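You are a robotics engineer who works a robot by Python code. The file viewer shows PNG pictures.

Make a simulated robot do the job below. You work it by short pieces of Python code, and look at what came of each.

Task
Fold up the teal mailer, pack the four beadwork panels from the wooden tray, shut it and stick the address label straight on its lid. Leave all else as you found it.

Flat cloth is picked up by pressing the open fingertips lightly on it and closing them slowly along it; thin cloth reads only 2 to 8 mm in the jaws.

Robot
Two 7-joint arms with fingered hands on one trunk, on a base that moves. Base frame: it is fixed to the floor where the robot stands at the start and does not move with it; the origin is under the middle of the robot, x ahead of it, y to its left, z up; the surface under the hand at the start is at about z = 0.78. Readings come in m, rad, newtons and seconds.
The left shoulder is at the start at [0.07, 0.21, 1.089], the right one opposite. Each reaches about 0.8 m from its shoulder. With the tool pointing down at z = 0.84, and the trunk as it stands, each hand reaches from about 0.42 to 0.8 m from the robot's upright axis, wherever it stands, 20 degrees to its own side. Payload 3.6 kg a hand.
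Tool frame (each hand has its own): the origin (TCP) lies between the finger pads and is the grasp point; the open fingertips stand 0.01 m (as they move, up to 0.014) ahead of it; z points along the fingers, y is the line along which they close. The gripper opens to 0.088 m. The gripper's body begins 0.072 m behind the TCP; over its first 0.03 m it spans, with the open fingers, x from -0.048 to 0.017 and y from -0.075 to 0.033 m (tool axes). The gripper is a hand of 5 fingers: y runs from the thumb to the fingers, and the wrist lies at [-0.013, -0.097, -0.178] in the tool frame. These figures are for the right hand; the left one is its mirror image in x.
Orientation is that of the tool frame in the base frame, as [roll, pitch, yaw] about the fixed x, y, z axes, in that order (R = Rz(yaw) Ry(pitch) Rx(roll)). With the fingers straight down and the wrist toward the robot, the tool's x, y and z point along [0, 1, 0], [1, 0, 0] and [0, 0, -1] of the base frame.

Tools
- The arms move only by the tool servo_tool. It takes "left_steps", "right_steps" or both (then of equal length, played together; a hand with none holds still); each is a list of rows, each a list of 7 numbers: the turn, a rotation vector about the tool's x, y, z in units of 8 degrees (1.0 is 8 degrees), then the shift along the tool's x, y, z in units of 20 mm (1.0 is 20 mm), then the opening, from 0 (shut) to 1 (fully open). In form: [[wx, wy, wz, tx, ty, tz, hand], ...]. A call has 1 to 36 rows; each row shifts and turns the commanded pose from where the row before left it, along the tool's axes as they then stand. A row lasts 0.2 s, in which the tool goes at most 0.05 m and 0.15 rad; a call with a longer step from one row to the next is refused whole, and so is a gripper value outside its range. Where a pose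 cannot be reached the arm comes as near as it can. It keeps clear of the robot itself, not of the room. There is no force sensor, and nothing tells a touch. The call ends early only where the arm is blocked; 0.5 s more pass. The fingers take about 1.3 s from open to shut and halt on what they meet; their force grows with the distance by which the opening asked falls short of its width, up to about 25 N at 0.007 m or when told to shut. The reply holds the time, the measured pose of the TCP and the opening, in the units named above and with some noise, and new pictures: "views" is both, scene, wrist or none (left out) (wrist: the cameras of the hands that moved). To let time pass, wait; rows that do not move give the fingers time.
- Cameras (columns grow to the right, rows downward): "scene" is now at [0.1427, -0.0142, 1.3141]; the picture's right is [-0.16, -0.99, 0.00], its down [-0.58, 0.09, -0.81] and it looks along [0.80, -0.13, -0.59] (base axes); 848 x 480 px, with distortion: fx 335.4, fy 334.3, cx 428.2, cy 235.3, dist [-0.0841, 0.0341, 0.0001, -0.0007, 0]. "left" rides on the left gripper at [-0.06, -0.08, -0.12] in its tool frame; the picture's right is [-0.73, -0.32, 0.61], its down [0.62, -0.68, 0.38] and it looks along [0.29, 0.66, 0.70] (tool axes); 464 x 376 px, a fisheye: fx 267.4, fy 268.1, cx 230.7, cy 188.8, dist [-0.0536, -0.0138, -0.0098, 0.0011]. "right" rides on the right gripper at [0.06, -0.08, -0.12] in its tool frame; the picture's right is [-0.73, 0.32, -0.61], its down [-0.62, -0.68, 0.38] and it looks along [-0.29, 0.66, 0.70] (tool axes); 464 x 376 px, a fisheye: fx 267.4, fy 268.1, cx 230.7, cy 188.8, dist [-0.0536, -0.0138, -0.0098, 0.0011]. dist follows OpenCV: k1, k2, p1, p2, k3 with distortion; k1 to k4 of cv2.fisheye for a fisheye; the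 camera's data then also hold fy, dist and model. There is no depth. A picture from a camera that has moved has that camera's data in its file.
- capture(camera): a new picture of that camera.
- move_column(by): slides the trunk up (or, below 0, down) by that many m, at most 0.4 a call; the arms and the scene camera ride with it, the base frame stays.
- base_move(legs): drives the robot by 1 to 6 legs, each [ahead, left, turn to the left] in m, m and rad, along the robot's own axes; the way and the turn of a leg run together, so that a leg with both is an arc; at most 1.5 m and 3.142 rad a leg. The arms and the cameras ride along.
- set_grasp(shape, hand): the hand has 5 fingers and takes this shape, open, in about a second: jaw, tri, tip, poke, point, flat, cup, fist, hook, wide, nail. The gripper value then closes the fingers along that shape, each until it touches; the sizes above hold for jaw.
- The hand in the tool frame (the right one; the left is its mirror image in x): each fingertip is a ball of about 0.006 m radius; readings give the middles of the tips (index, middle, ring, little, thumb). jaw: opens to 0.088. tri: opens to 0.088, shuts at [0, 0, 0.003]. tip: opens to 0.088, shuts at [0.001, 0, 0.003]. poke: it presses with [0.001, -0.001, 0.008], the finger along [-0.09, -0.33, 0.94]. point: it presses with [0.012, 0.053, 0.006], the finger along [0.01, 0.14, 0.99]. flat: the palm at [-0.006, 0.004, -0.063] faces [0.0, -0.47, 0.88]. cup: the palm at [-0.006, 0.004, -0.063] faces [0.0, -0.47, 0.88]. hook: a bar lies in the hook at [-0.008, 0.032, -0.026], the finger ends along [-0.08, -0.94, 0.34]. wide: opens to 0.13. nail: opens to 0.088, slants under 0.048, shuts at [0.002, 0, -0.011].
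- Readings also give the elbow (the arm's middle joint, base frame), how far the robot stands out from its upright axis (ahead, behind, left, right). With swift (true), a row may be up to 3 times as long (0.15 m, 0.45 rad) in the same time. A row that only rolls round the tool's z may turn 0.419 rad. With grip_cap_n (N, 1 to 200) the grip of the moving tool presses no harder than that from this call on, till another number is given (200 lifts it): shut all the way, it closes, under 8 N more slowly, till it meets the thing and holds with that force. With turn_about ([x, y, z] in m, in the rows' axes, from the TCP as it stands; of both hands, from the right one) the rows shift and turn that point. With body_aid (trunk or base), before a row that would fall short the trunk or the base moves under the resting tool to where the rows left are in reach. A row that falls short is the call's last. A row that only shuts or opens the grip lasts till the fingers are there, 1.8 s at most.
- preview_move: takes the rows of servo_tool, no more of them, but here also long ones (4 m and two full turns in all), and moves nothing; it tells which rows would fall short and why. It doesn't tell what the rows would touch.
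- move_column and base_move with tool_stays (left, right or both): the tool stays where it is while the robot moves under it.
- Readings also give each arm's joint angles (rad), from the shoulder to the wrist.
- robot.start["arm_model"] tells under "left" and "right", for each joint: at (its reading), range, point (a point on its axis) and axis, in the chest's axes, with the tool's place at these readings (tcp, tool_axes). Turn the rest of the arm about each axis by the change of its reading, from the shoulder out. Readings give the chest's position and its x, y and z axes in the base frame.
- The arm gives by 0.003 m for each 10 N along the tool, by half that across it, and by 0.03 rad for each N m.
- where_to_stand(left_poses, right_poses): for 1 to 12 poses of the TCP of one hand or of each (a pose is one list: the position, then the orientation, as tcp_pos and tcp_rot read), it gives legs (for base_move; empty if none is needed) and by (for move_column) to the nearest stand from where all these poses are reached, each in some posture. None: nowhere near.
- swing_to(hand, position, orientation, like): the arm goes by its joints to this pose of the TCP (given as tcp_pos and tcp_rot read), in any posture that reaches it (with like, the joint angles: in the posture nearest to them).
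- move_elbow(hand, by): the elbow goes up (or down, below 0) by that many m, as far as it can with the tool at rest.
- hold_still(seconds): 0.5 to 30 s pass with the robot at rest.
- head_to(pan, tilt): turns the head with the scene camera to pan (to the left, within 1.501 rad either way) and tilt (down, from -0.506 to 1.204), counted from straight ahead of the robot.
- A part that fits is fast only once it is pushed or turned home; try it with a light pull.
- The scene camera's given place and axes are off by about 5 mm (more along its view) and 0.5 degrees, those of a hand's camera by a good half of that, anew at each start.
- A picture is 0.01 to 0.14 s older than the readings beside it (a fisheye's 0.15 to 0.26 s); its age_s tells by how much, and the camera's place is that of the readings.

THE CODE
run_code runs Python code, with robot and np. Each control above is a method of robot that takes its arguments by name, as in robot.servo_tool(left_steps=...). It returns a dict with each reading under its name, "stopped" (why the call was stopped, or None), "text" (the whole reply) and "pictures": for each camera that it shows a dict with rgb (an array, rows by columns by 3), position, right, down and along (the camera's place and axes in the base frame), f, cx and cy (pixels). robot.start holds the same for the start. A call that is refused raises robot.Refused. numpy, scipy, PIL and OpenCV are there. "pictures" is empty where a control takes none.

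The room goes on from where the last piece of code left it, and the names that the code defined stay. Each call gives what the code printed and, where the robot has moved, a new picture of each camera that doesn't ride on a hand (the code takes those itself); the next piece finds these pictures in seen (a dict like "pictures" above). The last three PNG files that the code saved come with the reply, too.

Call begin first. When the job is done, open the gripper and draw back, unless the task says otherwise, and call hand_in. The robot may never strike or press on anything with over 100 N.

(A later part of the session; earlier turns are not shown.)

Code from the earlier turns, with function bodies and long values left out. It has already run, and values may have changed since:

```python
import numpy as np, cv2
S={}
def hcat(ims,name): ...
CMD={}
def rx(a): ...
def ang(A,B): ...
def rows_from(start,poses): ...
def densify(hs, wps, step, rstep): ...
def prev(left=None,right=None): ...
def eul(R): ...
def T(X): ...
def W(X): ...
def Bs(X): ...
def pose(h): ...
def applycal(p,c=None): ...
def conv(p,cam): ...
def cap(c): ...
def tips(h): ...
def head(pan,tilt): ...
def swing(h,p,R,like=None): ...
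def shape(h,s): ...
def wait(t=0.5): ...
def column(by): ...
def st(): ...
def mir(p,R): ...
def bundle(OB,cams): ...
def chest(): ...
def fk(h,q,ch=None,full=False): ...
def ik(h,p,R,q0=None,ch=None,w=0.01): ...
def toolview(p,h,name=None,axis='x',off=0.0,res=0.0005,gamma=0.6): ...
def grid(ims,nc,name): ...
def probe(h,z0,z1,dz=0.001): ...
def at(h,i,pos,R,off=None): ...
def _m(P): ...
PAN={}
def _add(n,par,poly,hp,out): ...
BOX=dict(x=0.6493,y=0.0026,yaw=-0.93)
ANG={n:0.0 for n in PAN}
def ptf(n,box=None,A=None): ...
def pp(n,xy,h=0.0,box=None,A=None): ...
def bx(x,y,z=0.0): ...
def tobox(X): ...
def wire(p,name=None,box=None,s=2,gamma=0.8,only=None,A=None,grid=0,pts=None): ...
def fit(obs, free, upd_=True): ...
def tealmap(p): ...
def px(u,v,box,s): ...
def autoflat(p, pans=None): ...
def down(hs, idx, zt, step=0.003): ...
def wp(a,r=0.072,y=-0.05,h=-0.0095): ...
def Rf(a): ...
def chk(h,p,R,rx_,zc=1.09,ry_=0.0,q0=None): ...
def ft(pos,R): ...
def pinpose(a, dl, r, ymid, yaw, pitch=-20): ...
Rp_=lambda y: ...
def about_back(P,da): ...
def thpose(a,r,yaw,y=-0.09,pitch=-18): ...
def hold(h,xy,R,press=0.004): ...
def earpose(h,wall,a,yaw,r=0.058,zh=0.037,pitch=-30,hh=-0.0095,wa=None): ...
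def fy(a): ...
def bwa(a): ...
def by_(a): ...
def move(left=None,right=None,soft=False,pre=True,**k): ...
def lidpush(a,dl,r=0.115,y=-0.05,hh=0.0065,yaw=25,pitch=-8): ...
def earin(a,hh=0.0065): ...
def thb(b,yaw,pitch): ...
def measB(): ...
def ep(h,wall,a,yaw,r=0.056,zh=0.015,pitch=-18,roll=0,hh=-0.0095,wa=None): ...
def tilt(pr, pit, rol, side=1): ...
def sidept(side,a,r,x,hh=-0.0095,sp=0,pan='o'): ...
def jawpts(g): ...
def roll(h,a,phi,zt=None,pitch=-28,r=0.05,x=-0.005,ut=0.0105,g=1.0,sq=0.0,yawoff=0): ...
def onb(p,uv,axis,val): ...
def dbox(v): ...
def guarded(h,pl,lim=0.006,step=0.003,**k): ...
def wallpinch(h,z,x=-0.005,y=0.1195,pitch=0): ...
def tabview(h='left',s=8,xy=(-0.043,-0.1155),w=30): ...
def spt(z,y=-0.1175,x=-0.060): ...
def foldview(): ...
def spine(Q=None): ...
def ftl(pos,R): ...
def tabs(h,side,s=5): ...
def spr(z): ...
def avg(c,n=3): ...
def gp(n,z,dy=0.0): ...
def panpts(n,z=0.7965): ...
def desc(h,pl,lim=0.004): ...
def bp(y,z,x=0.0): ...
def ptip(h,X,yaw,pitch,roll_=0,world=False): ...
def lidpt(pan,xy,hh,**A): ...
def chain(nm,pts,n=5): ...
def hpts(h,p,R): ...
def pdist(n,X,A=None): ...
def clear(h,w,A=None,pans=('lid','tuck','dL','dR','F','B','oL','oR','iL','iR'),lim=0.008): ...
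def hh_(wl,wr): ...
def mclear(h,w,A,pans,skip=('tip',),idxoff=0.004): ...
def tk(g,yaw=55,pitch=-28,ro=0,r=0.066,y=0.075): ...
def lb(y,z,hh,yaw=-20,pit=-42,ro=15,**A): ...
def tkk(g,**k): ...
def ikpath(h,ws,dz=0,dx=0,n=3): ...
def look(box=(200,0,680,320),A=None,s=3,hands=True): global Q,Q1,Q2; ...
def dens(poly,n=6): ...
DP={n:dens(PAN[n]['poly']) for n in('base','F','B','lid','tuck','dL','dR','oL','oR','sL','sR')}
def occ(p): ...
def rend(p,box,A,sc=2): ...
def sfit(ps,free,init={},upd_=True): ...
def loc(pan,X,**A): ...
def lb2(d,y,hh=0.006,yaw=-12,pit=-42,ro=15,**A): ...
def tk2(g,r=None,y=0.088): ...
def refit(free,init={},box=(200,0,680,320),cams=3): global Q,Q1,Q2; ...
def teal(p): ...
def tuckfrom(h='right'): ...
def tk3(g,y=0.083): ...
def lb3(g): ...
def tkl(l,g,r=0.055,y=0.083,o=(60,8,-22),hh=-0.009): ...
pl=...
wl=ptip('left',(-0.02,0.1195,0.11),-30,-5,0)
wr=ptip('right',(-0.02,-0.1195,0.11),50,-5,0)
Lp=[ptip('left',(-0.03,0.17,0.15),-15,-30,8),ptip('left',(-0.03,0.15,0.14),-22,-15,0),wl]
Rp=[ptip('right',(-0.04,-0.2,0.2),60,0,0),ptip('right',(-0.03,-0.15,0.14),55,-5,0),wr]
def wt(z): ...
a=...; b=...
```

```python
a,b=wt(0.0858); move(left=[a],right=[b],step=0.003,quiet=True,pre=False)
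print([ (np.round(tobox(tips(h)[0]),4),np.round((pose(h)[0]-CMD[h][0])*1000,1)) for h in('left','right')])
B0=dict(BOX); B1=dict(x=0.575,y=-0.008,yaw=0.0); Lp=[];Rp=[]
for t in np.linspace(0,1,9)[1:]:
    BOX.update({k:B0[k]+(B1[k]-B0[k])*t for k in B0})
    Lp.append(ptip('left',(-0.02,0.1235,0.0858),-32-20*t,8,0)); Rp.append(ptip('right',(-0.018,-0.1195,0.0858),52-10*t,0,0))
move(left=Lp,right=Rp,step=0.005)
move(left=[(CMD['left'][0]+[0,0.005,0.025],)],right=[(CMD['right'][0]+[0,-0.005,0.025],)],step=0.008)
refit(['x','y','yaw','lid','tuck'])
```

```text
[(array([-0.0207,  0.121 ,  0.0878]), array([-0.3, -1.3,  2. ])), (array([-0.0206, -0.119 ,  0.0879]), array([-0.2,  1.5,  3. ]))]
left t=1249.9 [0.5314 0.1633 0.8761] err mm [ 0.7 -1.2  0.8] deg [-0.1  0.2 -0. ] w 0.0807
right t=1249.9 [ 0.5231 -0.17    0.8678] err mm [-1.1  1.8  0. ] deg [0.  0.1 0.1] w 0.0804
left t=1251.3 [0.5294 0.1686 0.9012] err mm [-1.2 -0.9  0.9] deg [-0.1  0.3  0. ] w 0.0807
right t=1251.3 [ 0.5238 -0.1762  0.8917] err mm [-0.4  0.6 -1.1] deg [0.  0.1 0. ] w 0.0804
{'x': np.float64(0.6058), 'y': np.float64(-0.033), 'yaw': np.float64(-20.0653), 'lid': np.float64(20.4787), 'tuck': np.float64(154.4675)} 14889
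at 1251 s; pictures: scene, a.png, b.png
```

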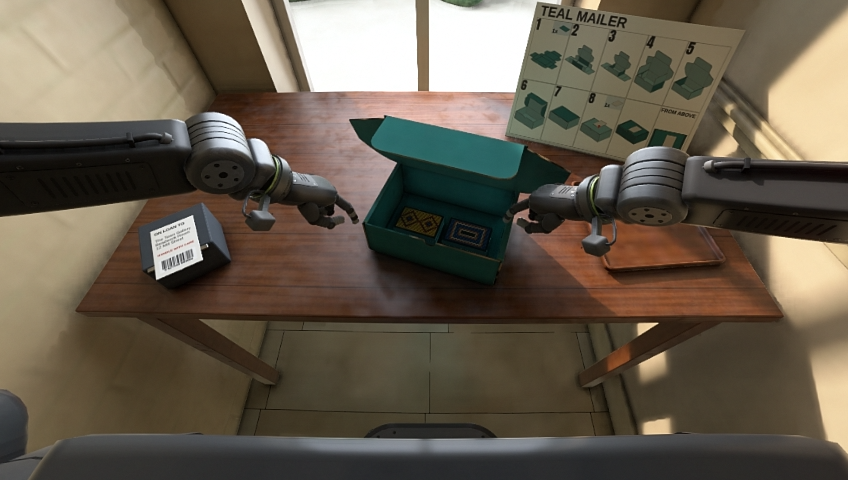

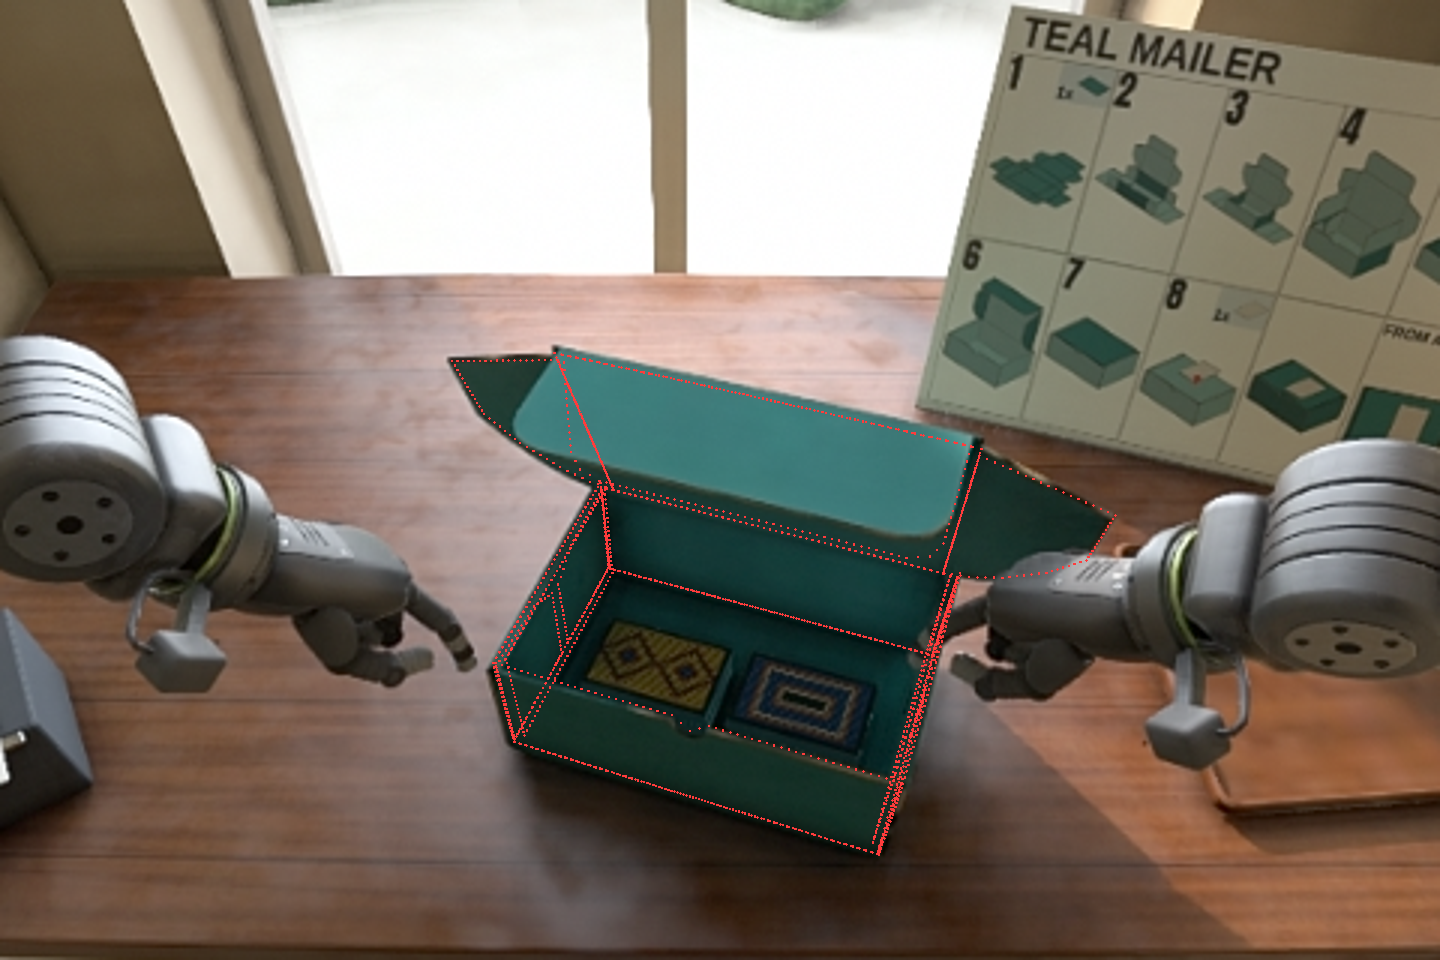

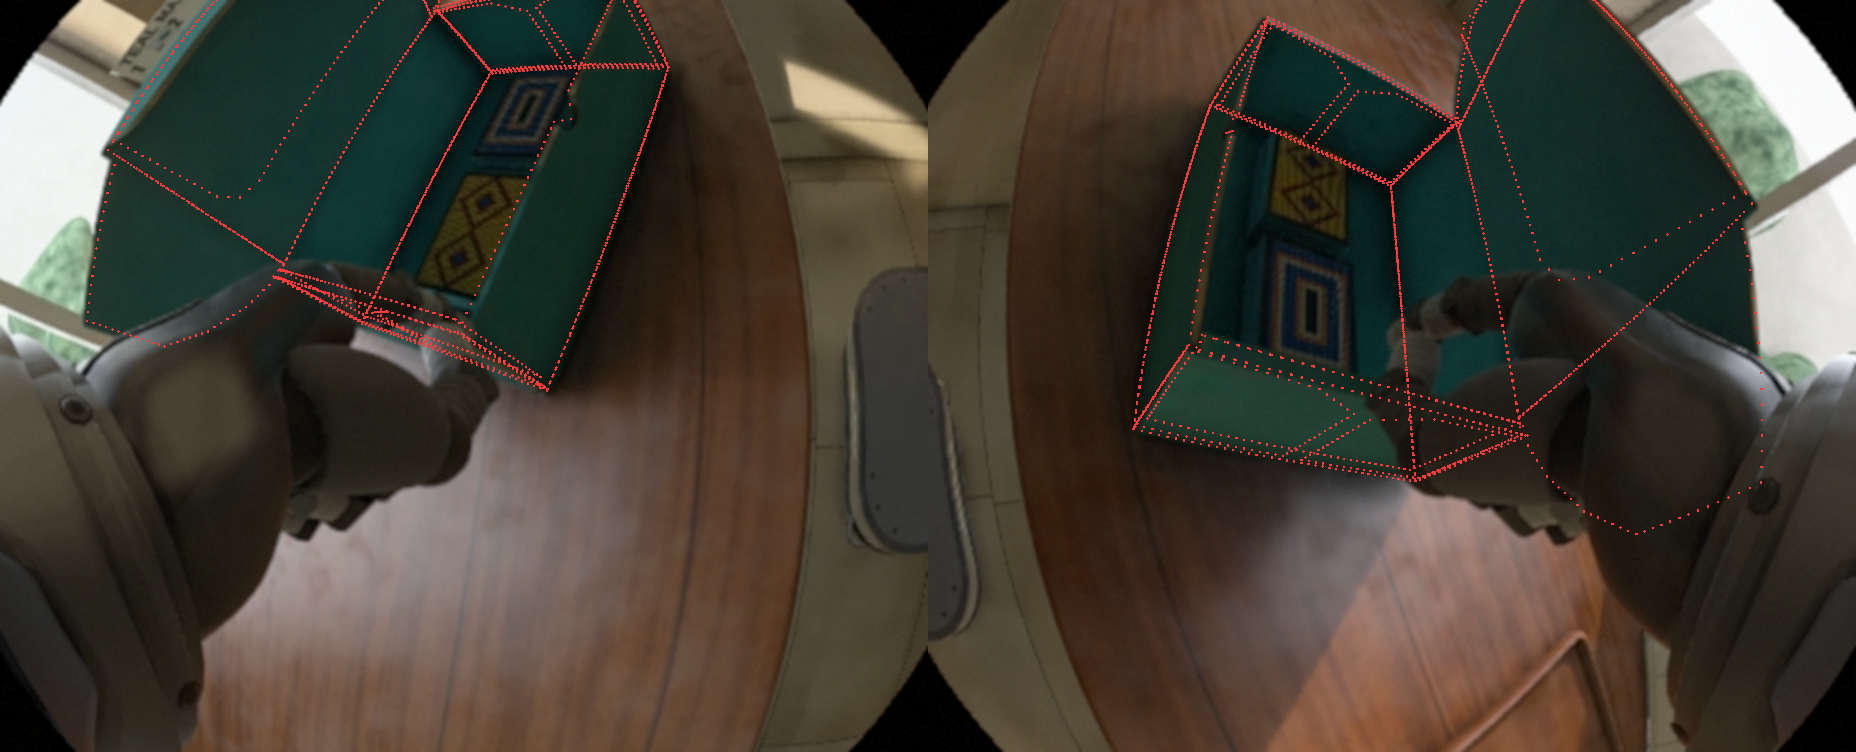

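```python
ANG['tuck']=69; BOX.update(x=0.6052,y=-0.0322,yaw=-20.0)
def wp(t,gap=0.0):
    return ptip('left',(-0.06,0.1315+gap,0.04),-45-15*t,-5,0),ptip('right',(0.04,-0.1315-gap,0.04),55-5*t,-18,0)
a,b=wp(0); print(clear('left',a),clear('right',b))
a1,b1=wp(0,0.02)
Lp=[ptip('left',(-0.07,0.155,0.11),-45,0,0),ptip('left',(-0.06,0.155,0.08),-45,-5,0),a1]
Rp=[ptip('right',(-0.0,-0.155,0.11),55,-5,0),ptip('right',(0.01,-0.155,0.06),55,-15,0),b1]
for a,b in zip(Lp,Rp): print(clear('left',a),clear('right',b))
ikpath('left',Lp); ikpath('right',Rp)
print(np.round(hpts('right',*b1)[-1],3),np.round(hpts('left',*a1)[-1],3),np.round(hpts('left',*a1)[-2],3))
```

```text
{'oL:tip': np.float64(-0.3), 'oL:idx': np.float64(2.1)} {'oR:tip': np.float64(-0.3), 'oR:idx': np.float64(3.5)}
{} {}
{} {}
{} {}
left [ 1.77  1.08 -2.01  1.88  1.9  -0.69 -0.53] 0.0001 max j6 -0.69
left [ 1.63  1.07 -1.98  1.82  1.98 -0.57 -0.69] 0.0 max j6 -0.57
left [ 1.54  1.03 -2.    1.77  1.98 -0.49 -0.74] 0.0 max j6 -0.49
right [ 1.84  1.34 -2.16  2.32  0.97 -0.64  0.62] 0.0 max j6 -0.64
right [ 1.46  1.35 -2.05  2.22  0.34 -0.38  1.02] 0.0001 max j6 -0.38
right [ 1.3   1.28 -1.92  2.07  0.15 -0.27  1.17] 0.0 max j6 -0.27
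[ 0.423 -0.246  0.898] [0.493 0.245 0.934] [0.553 0.289 0.988]
at 1251 s; pictures: none, as the robot has not moved
```

```python
def wp(t,gap=0.0):
    return ptip('left',(-0.06,0.1325+gap,0.04),-45-18*t,-5,0),ptip('right',(0.04,-0.1305-gap,0.04),50-15*t,-8,0)
a1,b1=wp(0,0.02); print(clear('right',wp(0)[1]))
Rp=[ptip('right',(-0.0,-0.155,0.11),55,-5,0),ptip('right',(0.01,-0.155,0.06),52,-8,0),b1]
move(left=Lp,right=Rp,step=0.015)
a,b=wp(0,0.001); move(left=[a],right=[b],step=0.005)
B0=dict(BOX); B1=dict(x=0.603,y=-0.012,yaw=0.0); Lp=[];Rp=[]
for t in np.linspace(0,1,9)[1:]:
    BOX.update({k:B0[k]+(B1[k]-B0[k])*t for k in B0}); a,b=wp(t,0.0005); Lp.append(a); Rp.append(b)
move(left=Lp,right=Rp,step=0.005)
a,b=wp(1,0.025); move(left=[a],right=[b],step=0.008)
refit(['x','y','yaw','lid'])
```

```text
{'oR:tip': np.float64(-1.2), 'oR:idx': np.float64(1.5), 'iR:tip': np.float64(7.3)}
left t=1254.0 [0.5893 0.1828 0.8186] err mm [ 1.4 -1.2  1.3] deg [-0.2  0.  -0.1] w 0.0807
right t=1254.0 [ 0.5513 -0.221   0.8157] err mm [0.7 2.5 1.2] deg [ 0.1  0.4 -0. ] w 0.0804
left t=1255.2 [0.5827 0.1663 0.8183] err mm [ 0.9 -0.8  1. ] deg [-0.2  0.  -0.1] w 0.0807
right t=1255.2 [ 0.5571 -0.2053  0.8155] err mm [-0.1  0.3  1. ] deg [ 0.1  0.2 -0. ] w 0.0804
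left t=1258.9 [0.5295 0.1743 0.8163] err mm [ 1.1  0.4 -1. ] deg [-0.4  0.1  0. ] w 0.0807
right t=1258.9 [ 0.6053 -0.1812  0.8141] err mm [-0.3  1.4 -0.4] deg [ 0.1 -0.  -0.3] w 0.0001
left t=1260.1 [0.5276 0.1968 0.8186] err mm [-0.8 -1.6  1.3] deg [-0.4  0.1 -0.1] w 0.0002
right t=1260.1 [ 0.6041 -0.2052  0.8138] err mm [-1.6  1.9 -0.7] deg [ 0.1  0.1 -0.1] w 0.0804
{'x': np.float64(0.6068), 'y': np.float64(-0.012), 'yaw': np.float64(0.2243), 'lid': np.float64(18.503)} 14486
at 1260 s; pictures: scene, a.png, b.png
```

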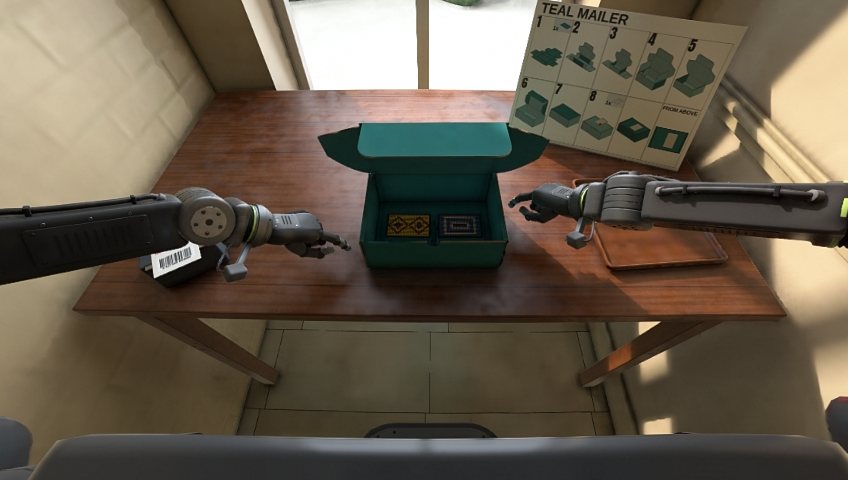

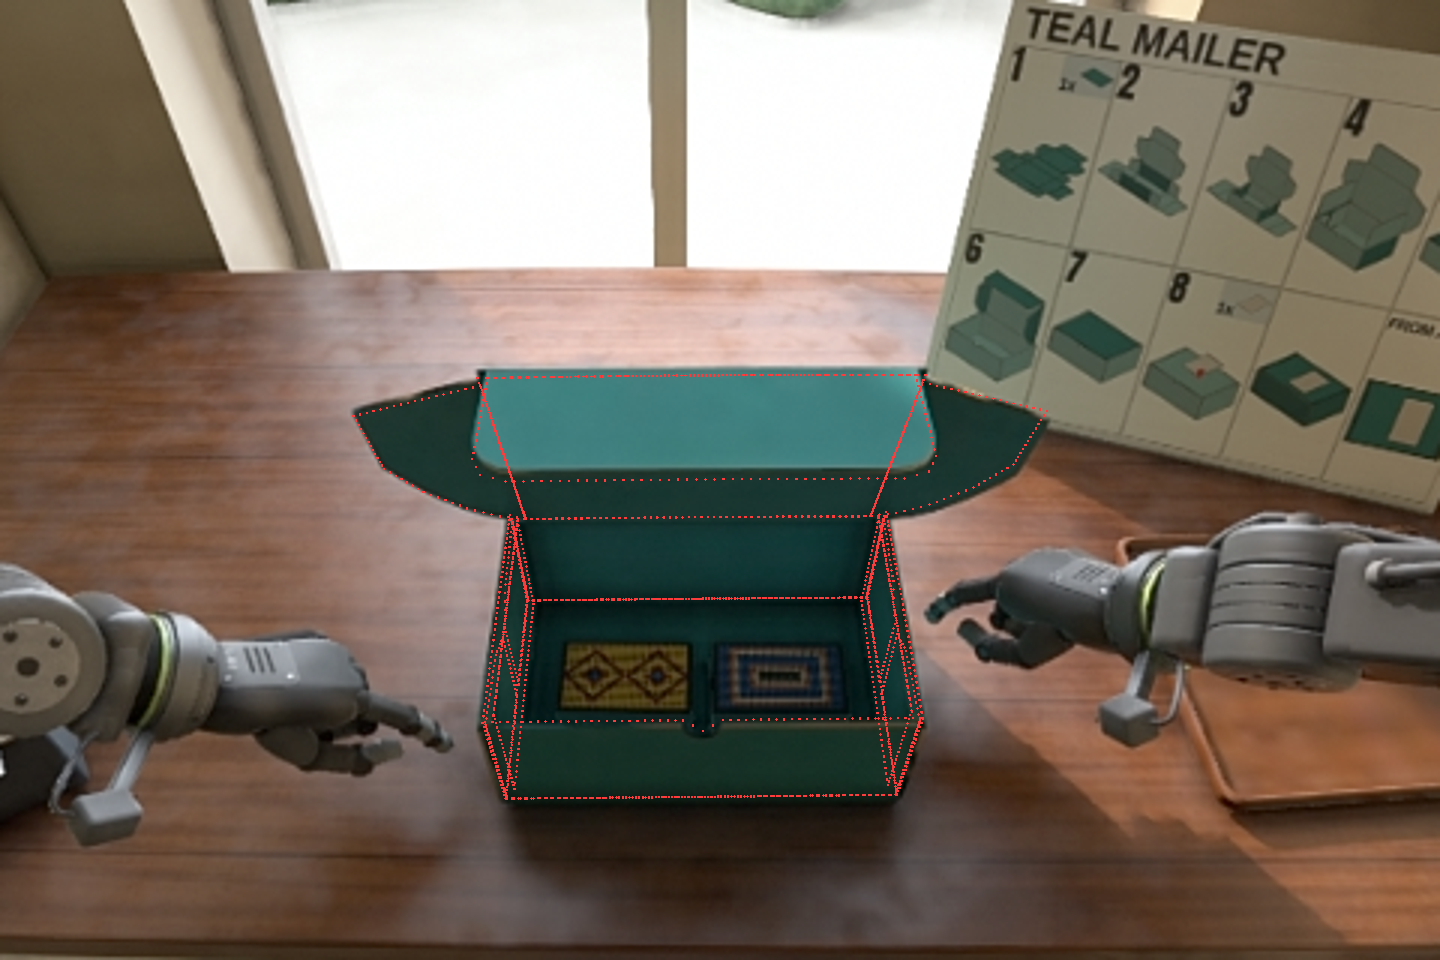

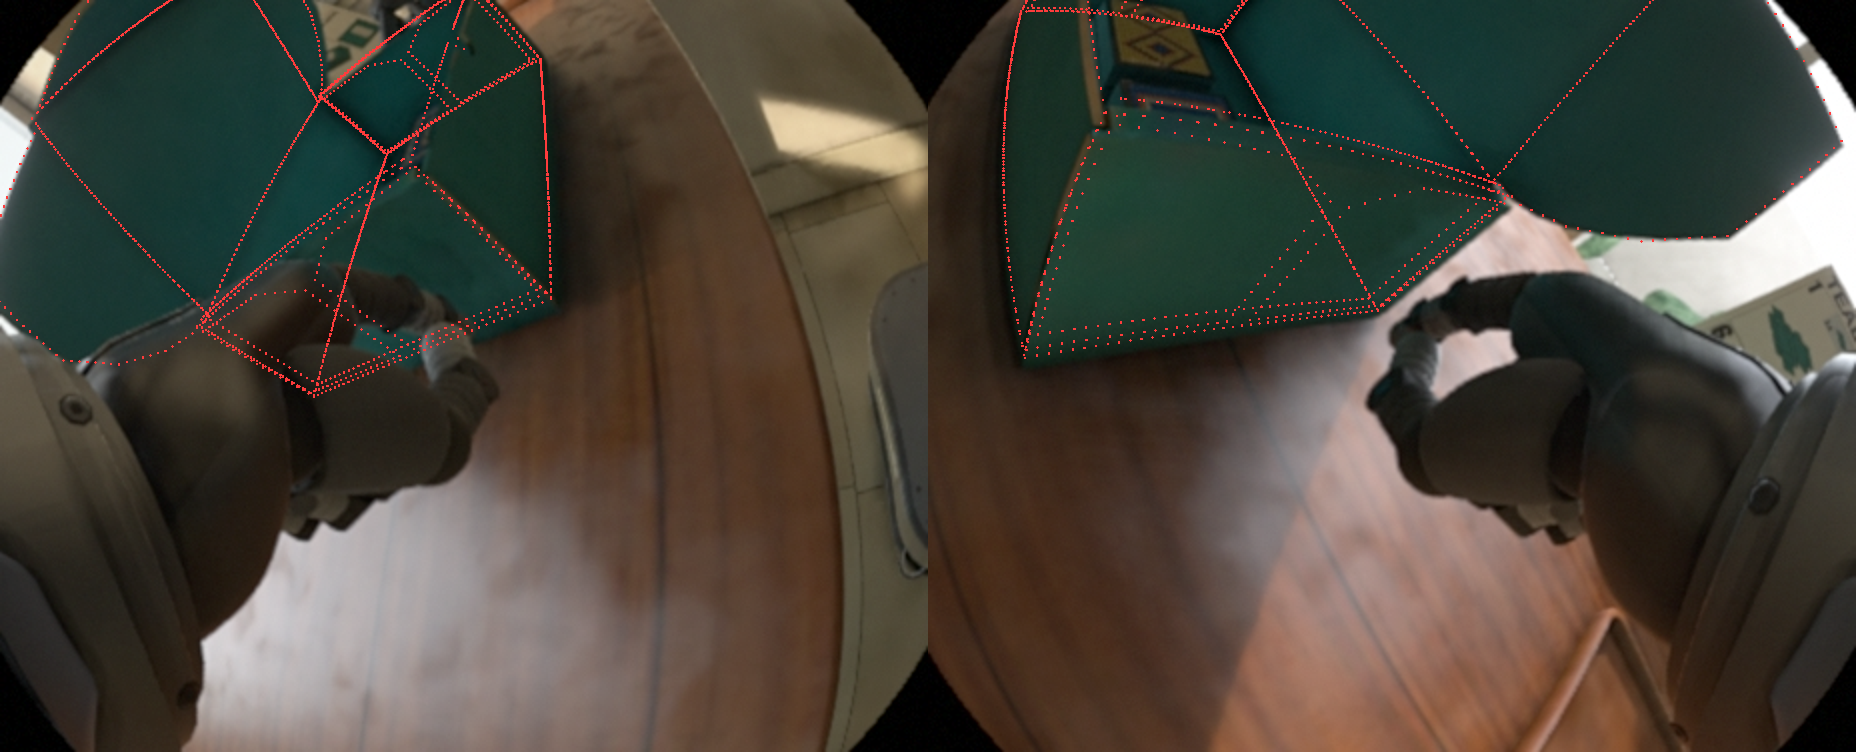

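```python
ANG['tuck']=67; BOX['x']=0.606
def lq(l,ell,hh=0.006,y=0.02,o=(-18,-35,8)): return ptip('left',lidpt('lid',(.1635+ell,y),hh,lid=l),*o,world=True)
Lp=[ptip('left',(-0.06,0.165,0.12),-55,0,0),ptip('left',(-0.04,0.10,0.14),-30,-5,0),ptip('left',(-0.01,0.04,0.155),-18,-25,5),lq(18.5,0.095,0.02)]
Lq=[lq(l,np.interp(l,[-25,0,18],[.125,.115,.095])) for l in(18.5,12,6,0,-6,-12,-18,-24)]
ikpath('left',Lp+Lq[::3])
for w in Lp: print(clear('left',w))
for l,w in zip((18.5,12,6,0,-6,-12,-18,-24),Lq): print(l,clear('left',w,{'lid':l}))
prev(left=Lp+Lq);
```

```text
left [ 1.89  1.27 -2.1   2.18  1.58 -0.7  -0.1 ] 0.0 max j6 -0.5
left [ 1.75  1.06 -1.92  2.39  0.83 -0.93  1.09] 0.0001 max j6 -0.69
left [ 1.43  0.84 -1.81  2.39  0.14 -1.17  1.64] 0.0 max j6 -0.98
left [ 1.35  0.79 -1.79  2.23 -0.11 -1.05  1.74] 0.0 max j6 -1.05
left [ 1.37  0.78 -1.78  2.2  -0.08 -1.01  1.73] 0.0 max j6 -1.01
left [ 1.45  0.77 -1.75  2.12  0.04 -0.94  1.69] 0.0 max j6 -0.94
left [ 1.48  0.73 -1.75  1.98  0.08 -0.84  1.67] 0.0 max j6 -0.84
{}
{}
{}
{}
18.5 {'lid:tip': np.float64(0.1), 'lid:idx': np.float64(3.5), 'tuck:palm': np.float64(7.3)}
12 {'lid:tip': np.float64(0.0), 'lid:idx': np.float64(4.0)}
6 {'lid:tip': np.float64(-0.0), 'lid:idx': np.float64(4.5)}
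0 {'lid:tip': np.float64(-0.1), 'lid:idx': np.float64(4.9)}
-6 {'lid:tip': np.float64(-0.2), 'lid:idx': np.float64(5.2)}
-12 {'lid:tip': np.float64(-0.2), 'lid:idx': np.float64(5.5)}
-18 {'lid:tip': np.float64(-0.3), 'lid:idx': np.float64(5.7)}
-24 {'lid:tip': np.float64(-0.4), 'lid:idx': np.float64(5.9)}
every row is in reach
left fingertips at the last pose, as now bent (base frame): [[0.722, -0.282, 0.981], [0.676, -0.219, 0.984], [0.682, -0.206, 0.984], [0.686, -0.196, 0.986], [0.693, -0.262, 0.985]]
at 1260 s; pictures: scene
```

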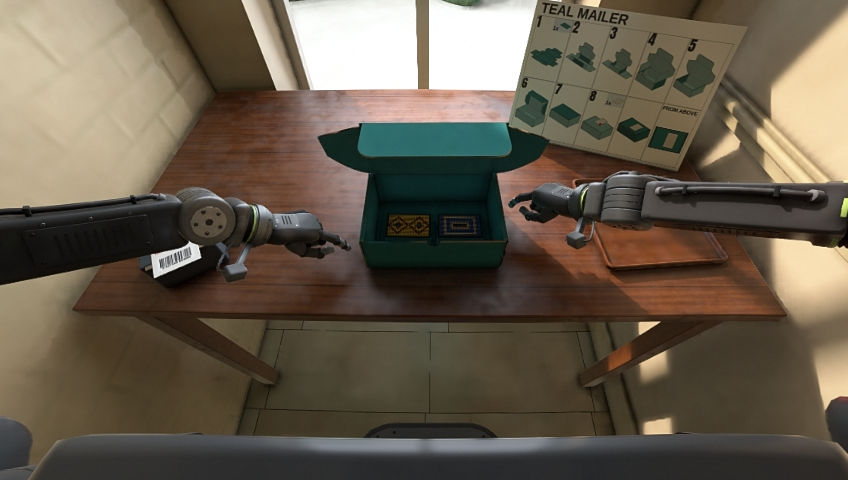

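```python
def presstop(h,x,y,o,z=0.0845):
    move(**{h:[ptip(h,(x,y,0.096),*o)]},step=0.008,quiet=True)
    for zz in(0.090,0.087,z):
        move(**{h:[ptip(h,(x,y,zz),*o)]},step=0.003,quiet=True,pre=False)
    print('press',h,np.round(tobox(tips(h)[0]),4),np.round((pose(h)[0]-CMD[h][0])*1000,1))
move(right=[ptip('right',(0.0,-0.155,0.075),45,-5,0),ptip('right',(-0.02,-0.15,0.11),50,0,0),ptip('right',(-0.02,-0.12,0.11),50,3,0)],step=0.015,quiet=True)
presstop('right',-0.02,-0.120,(50,3,0),0.0855)
move(left=Lp,step=0.02)
move(left=Lq,step=0.006)
refit(['x','y','yaw','lid'],dict(lid=-22))
```

```text
press right [-0.0222 -0.1184  0.09  ] [0.  2.  4.1]
left t=1270.2 [0.5996 0.0302 0.915 ] err mm [ 1.6 -1.2  0.2] deg [-0.   0.2 -0.2] w 0.0002
left t=1275.6 [0.6927 0.031  0.9501] err mm [ 1.  -0.7  1.1] deg [ 0.  -0.  -0.4] w 0.0805
{'x': np.float64(0.6069), 'y': np.float64(-0.0105), 'yaw': np.float64(-0.1353), 'lid': np.float64(-21.7955)} 21382
at 1276 s; pictures: scene, a.png, b.png
```

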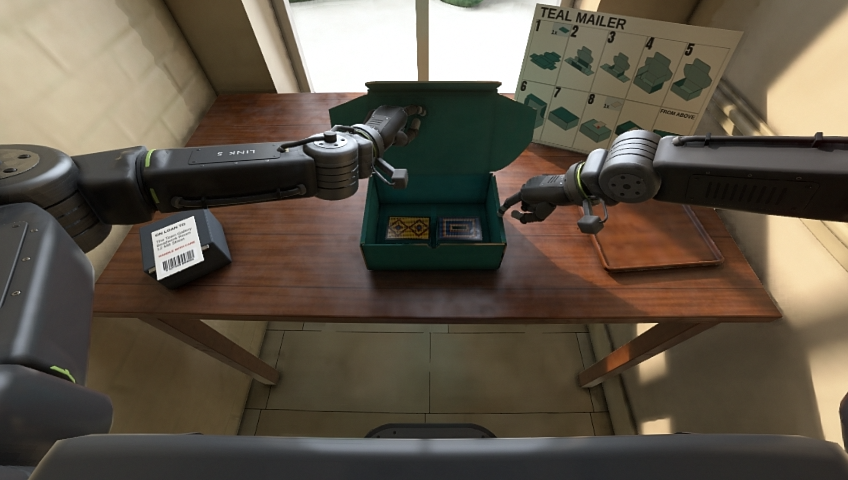

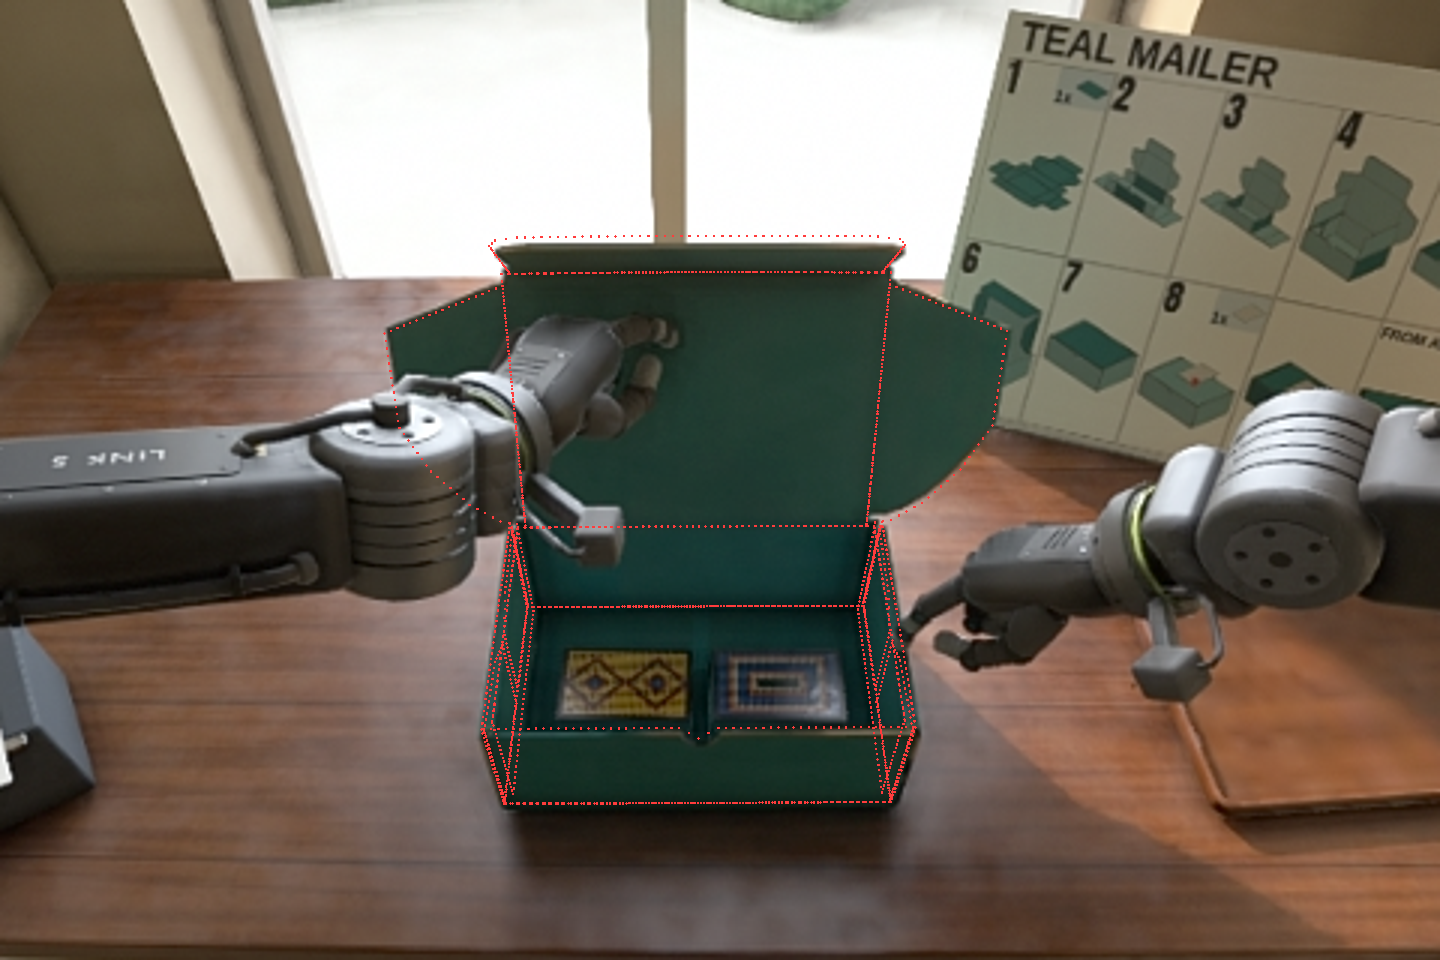

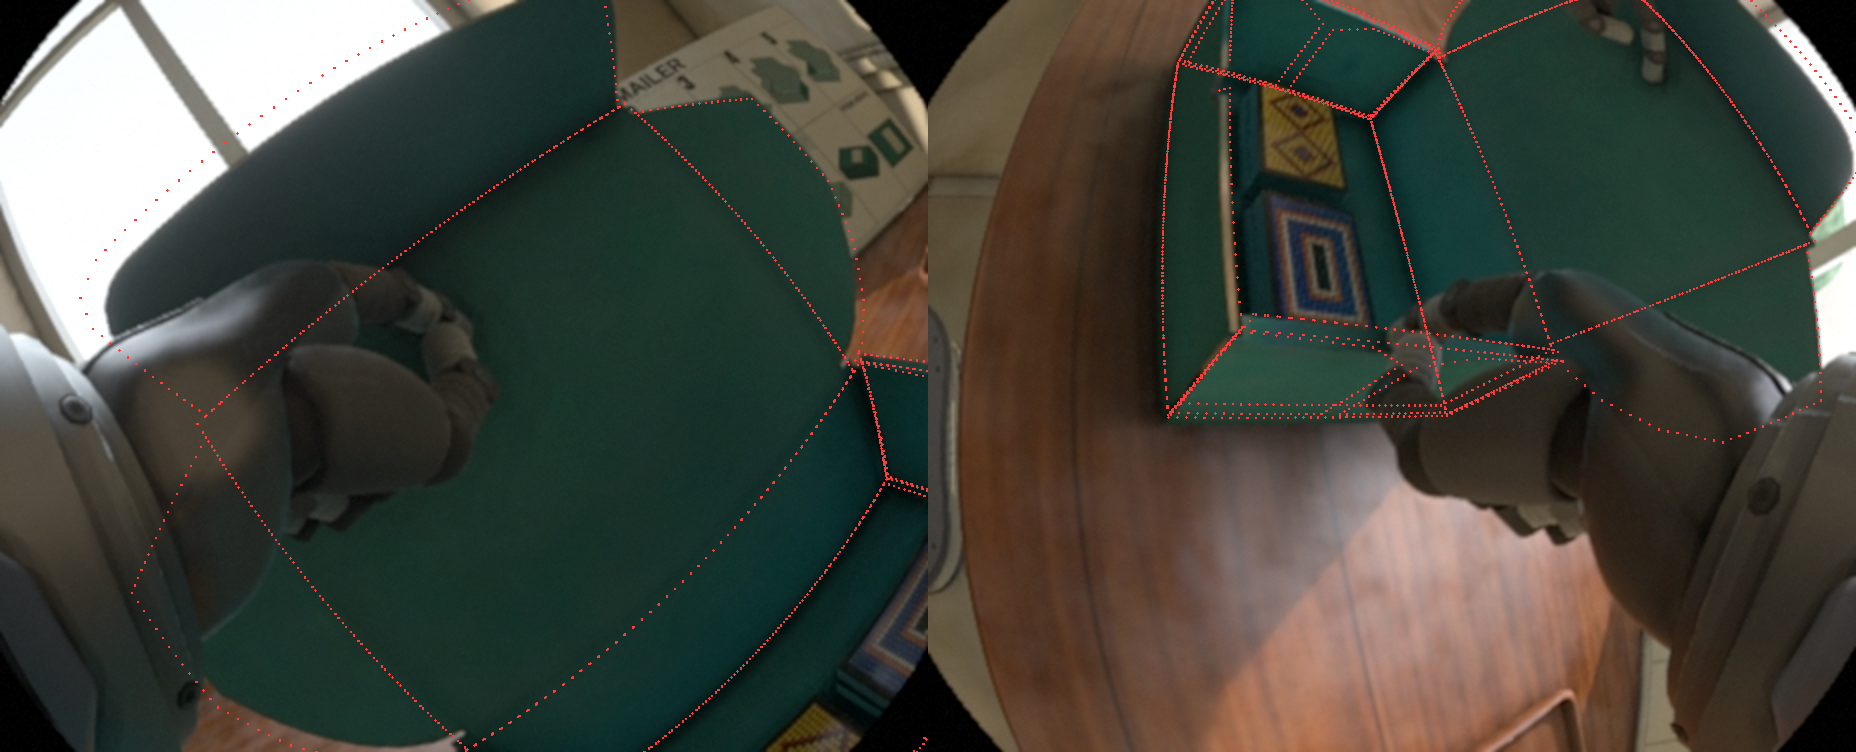

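```python
move(left=[lq(-8,.12),lq(8,.11),ptip('left',(0.0,0.03,0.17),-20,-25,5)],step=0.012)
move(right=[ptip('right',(-0.02,-0.125,0.11),50,3,0),ptip('right',(-0.01,-0.23,0.13),65,0,0)],step=0.015)
TUCK0=PAN['tuck']['poly'].copy()
def settuck(Lt):
    P=TUCK0.copy(); P[1:7,0]+=Lt-0.0785; PAN['tuck']['poly']=P; DP['tuck']=dens(P)
Q=avg('scene',2); Q1=cap('left'); Q2=cap('right')
for Lt in(0.0785,0.075,0.072,0.069):
    settuck(Lt); print(Lt,end=' '); sfit([Q,Q1,Q2],['x','y','yaw','lid','tuck'],dict(lid=-6,tuck=68))
settuck(0.074); wire(Q,'a.png',box=(200,0,680,320),s=3); hcat([wire(Q1,s=2),wire(Q2,s=2)],'b.png')
```

```text
left t=1279.2 [0.5662 0.0453 0.9286] err mm [ 0.6 -1.   0.2] deg [ 0.   0.2 -0.3] w 0.0805
right t=1282.0 [ 0.5829 -0.2926  0.9111] err mm [-0.5  1.4 -0.9] deg [0.1 0.1 0. ] w 0.0
0.0785 {'x': np.float64(0.6059), 'y': np.float64(-0.0104), 'yaw': np.float64(-0.2337), 'lid': np.float64(-10.0421), 'tuck': np.float64(82.6535)} 11527
0.075 {'x': np.float64(0.6058), 'y': np.float64(-0.0099), 'yaw': np.float64(-0.0398), 'lid': np.float64(-9.827), 'tuck': np.float64(81.183)} 11436
0.072 {'x': np.float64(0.6055), 'y': np.float64(-0.0098), 'yaw': np.float64(0.0027), 'lid': np.float64(-9.9312), 'tuck': np.float64(79.8576)} 11386
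0.069 {'x': np.float64(0.6056), 'y': np.float64(-0.0099), 'yaw': np.float64(-0.0525), 'lid': np.float64(-9.9005), 'tuck': np.float64(78.7965)} 11338
at 1282 s; pictures: scene, a.png, b.png
```

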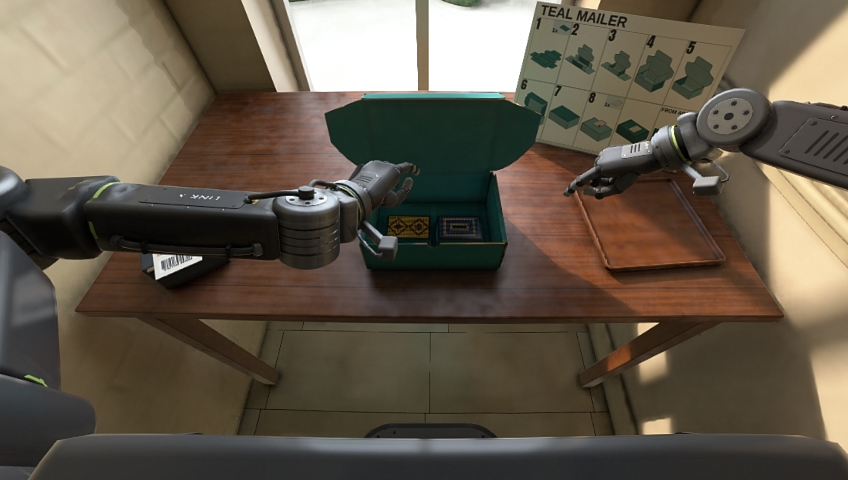

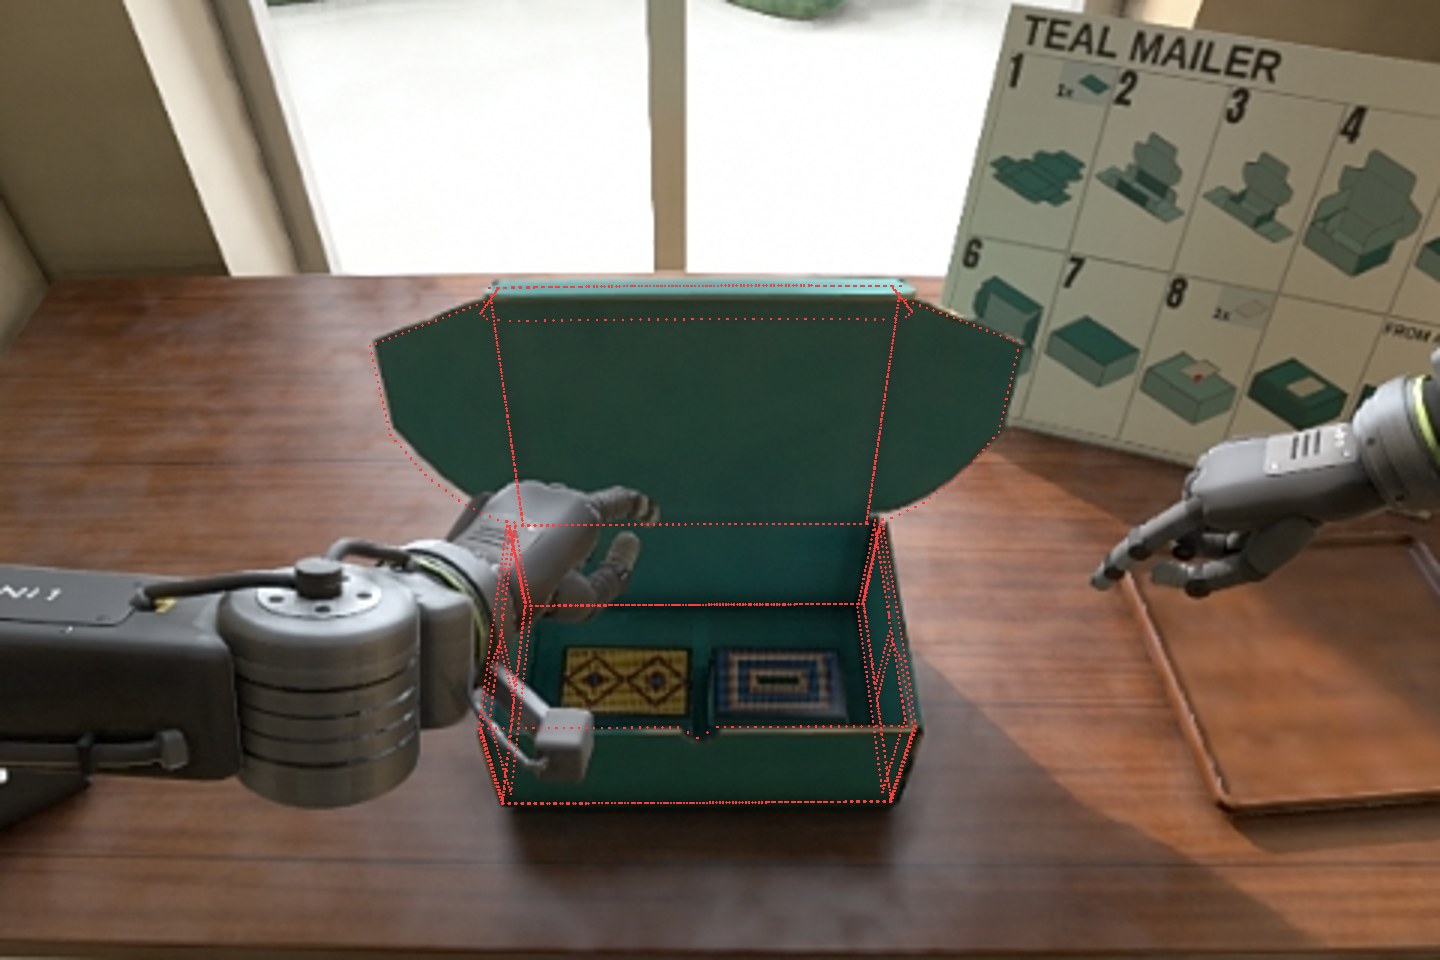

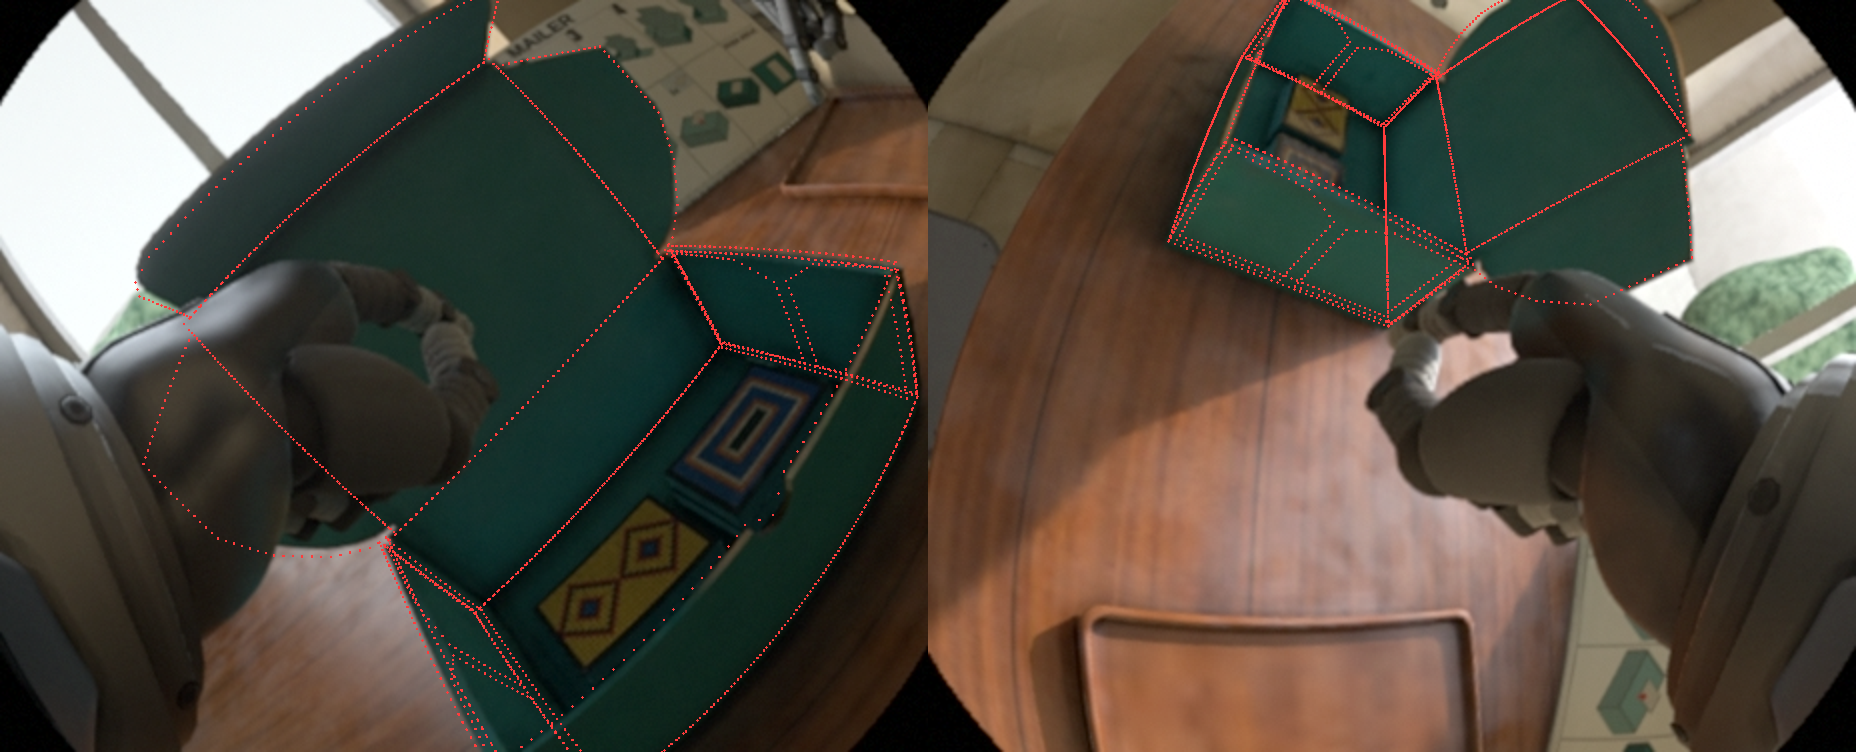

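```python
ANG['tuck']=70; ANG['lid']=-10; BOX['y']=-0.011
def dfp(h,phi,lam=None,d=0.058,ell=0.065,yaw=None,pitch=-15,hh=-0.009,ro=0):
    s=1 if h=='left' else -1; n='dL' if s==1 else 'dR'
    A={n:phi}; 
    if lam is not None: A['lid']=lam
    if yaw is None: yaw=np.interp(phi,[0,90],[95,75])
    return ptip(h,pp(n,(.1635+ell,s*(.112+d)),hh,A=A),-s*yaw,pitch,ro,world=True)
Lp=[ptip('left',(-0.02,-0.03,0.15),-35,-10,0),ptip('left',(-0.03,-0.118,0.115),-42,3,0)]
w=dfp('right',0,hh=-0.022)
Rp=[ptip('right',(0.07,-0.235,0.15),90,-12,0),(w[0]+[0,-0.05,0],w[1]),w]
ikpath('left',Lp); ikpath('right',Rp+[dfp('right',p) for p in(30,60,90)])
hl=ptip('left',(-0.03,-0.119,0.09),-42,3,0); print(clear('left',hl))
for w in Rp: print(clear('right',w))
for p in(0,15,30,60,90): print(p,clear('right',dfp('right',p),{'dR':p},lim=0.005),hh_(hl,dfp('right',p)),clear('left',hl,{'dR':p,'lid':5},pans=('dR','tuck')))
prev(left=Lp); prev(right=Rp+[dfp('right',p) for p in(30,60,90)]);
```

```text
left [ 1.64  0.65 -1.82  2.22  0.69 -1.    1.29] 0.0 max j6 -1.0
left [ 1.65  0.3  -1.8   1.9   1.04 -1.01  1.07] 0.0 max j6 -1.0
right [ 1.67  0.69 -2.12  0.75  2.85 -1.4  -1.79] 0.0408 max j6 -1.0
right [ 1.59  0.57 -2.04  0.57  2.85 -1.4  -1.86] 0.3348 max j6 -1.4
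right [ 1.57  0.49 -2.01  0.55  2.85 -1.4  -1.81] 0.2192 max j6 -1.4
right [ 1.66  0.7  -2.04  0.95  2.83 -1.23 -1.68] 0.0001 max j6 -1.23
right [ 1.76  0.85 -2.09  1.31  2.78 -0.96 -1.52] 0.0 max j6 -0.96
right [ 1.84  0.9  -2.16  1.55  2.73 -0.71 -1.36] 0.0 max j6 -0.71
{'oR:tip': np.float64(-1.6), 'oR:idx': np.float64(5.2), 'iR:tip': np.float64(-1.0), 'iR:idx': np.float64(4.3)}
{}
{}
{'dR:idx': np.float64(7.6)}
0 {'dR:tip': np.float64(-0.9), 'dR:idx': np.float64(-4.8)} 132.7 {}
15 {'dR:tip': np.float64(-0.9), 'dR:idx': np.float64(-1.6)} 119.5 {}
30 {'dR:tip': np.float64(-0.9), 'dR:idx': np.float64(0.5)} 105.4 {}
60 {'dR:tip': np.float64(-0.7), 'dR:idx': np.float64(2.2)} 77.9 {}
90 {'dR:tip': np.float64(-0.5), 'dR:idx': np.float64(3.5)} 57.1 {}
every row is in reach
left fingertips at the last pose, as now bent (base frame): [[0.534, -0.367, 0.897], [0.523, -0.309, 0.948], [0.533, -0.301, 0.952], [0.541, -0.295, 0.956], [0.519, -0.347, 0.922]]
right hand would fall short: row 2, 3 (row 2: joint 5, 6 at its end (1 is at the shoulder); short by 0.053 m and 0.105 rad; another posture of the arm reaches the last pose; with body_aid the robot looks for a place from which the rows are in reach)
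right fingertips at the last pose, as now bent (base frame): [[0.595, -0.387, 0.936], [0.577, -0.457, 0.968], [0.585, -0.466, 0.972], [0.593, -0.472, 0.976], [0.576, -0.412, 0.952]]
at 1282 s; pictures: scene
```

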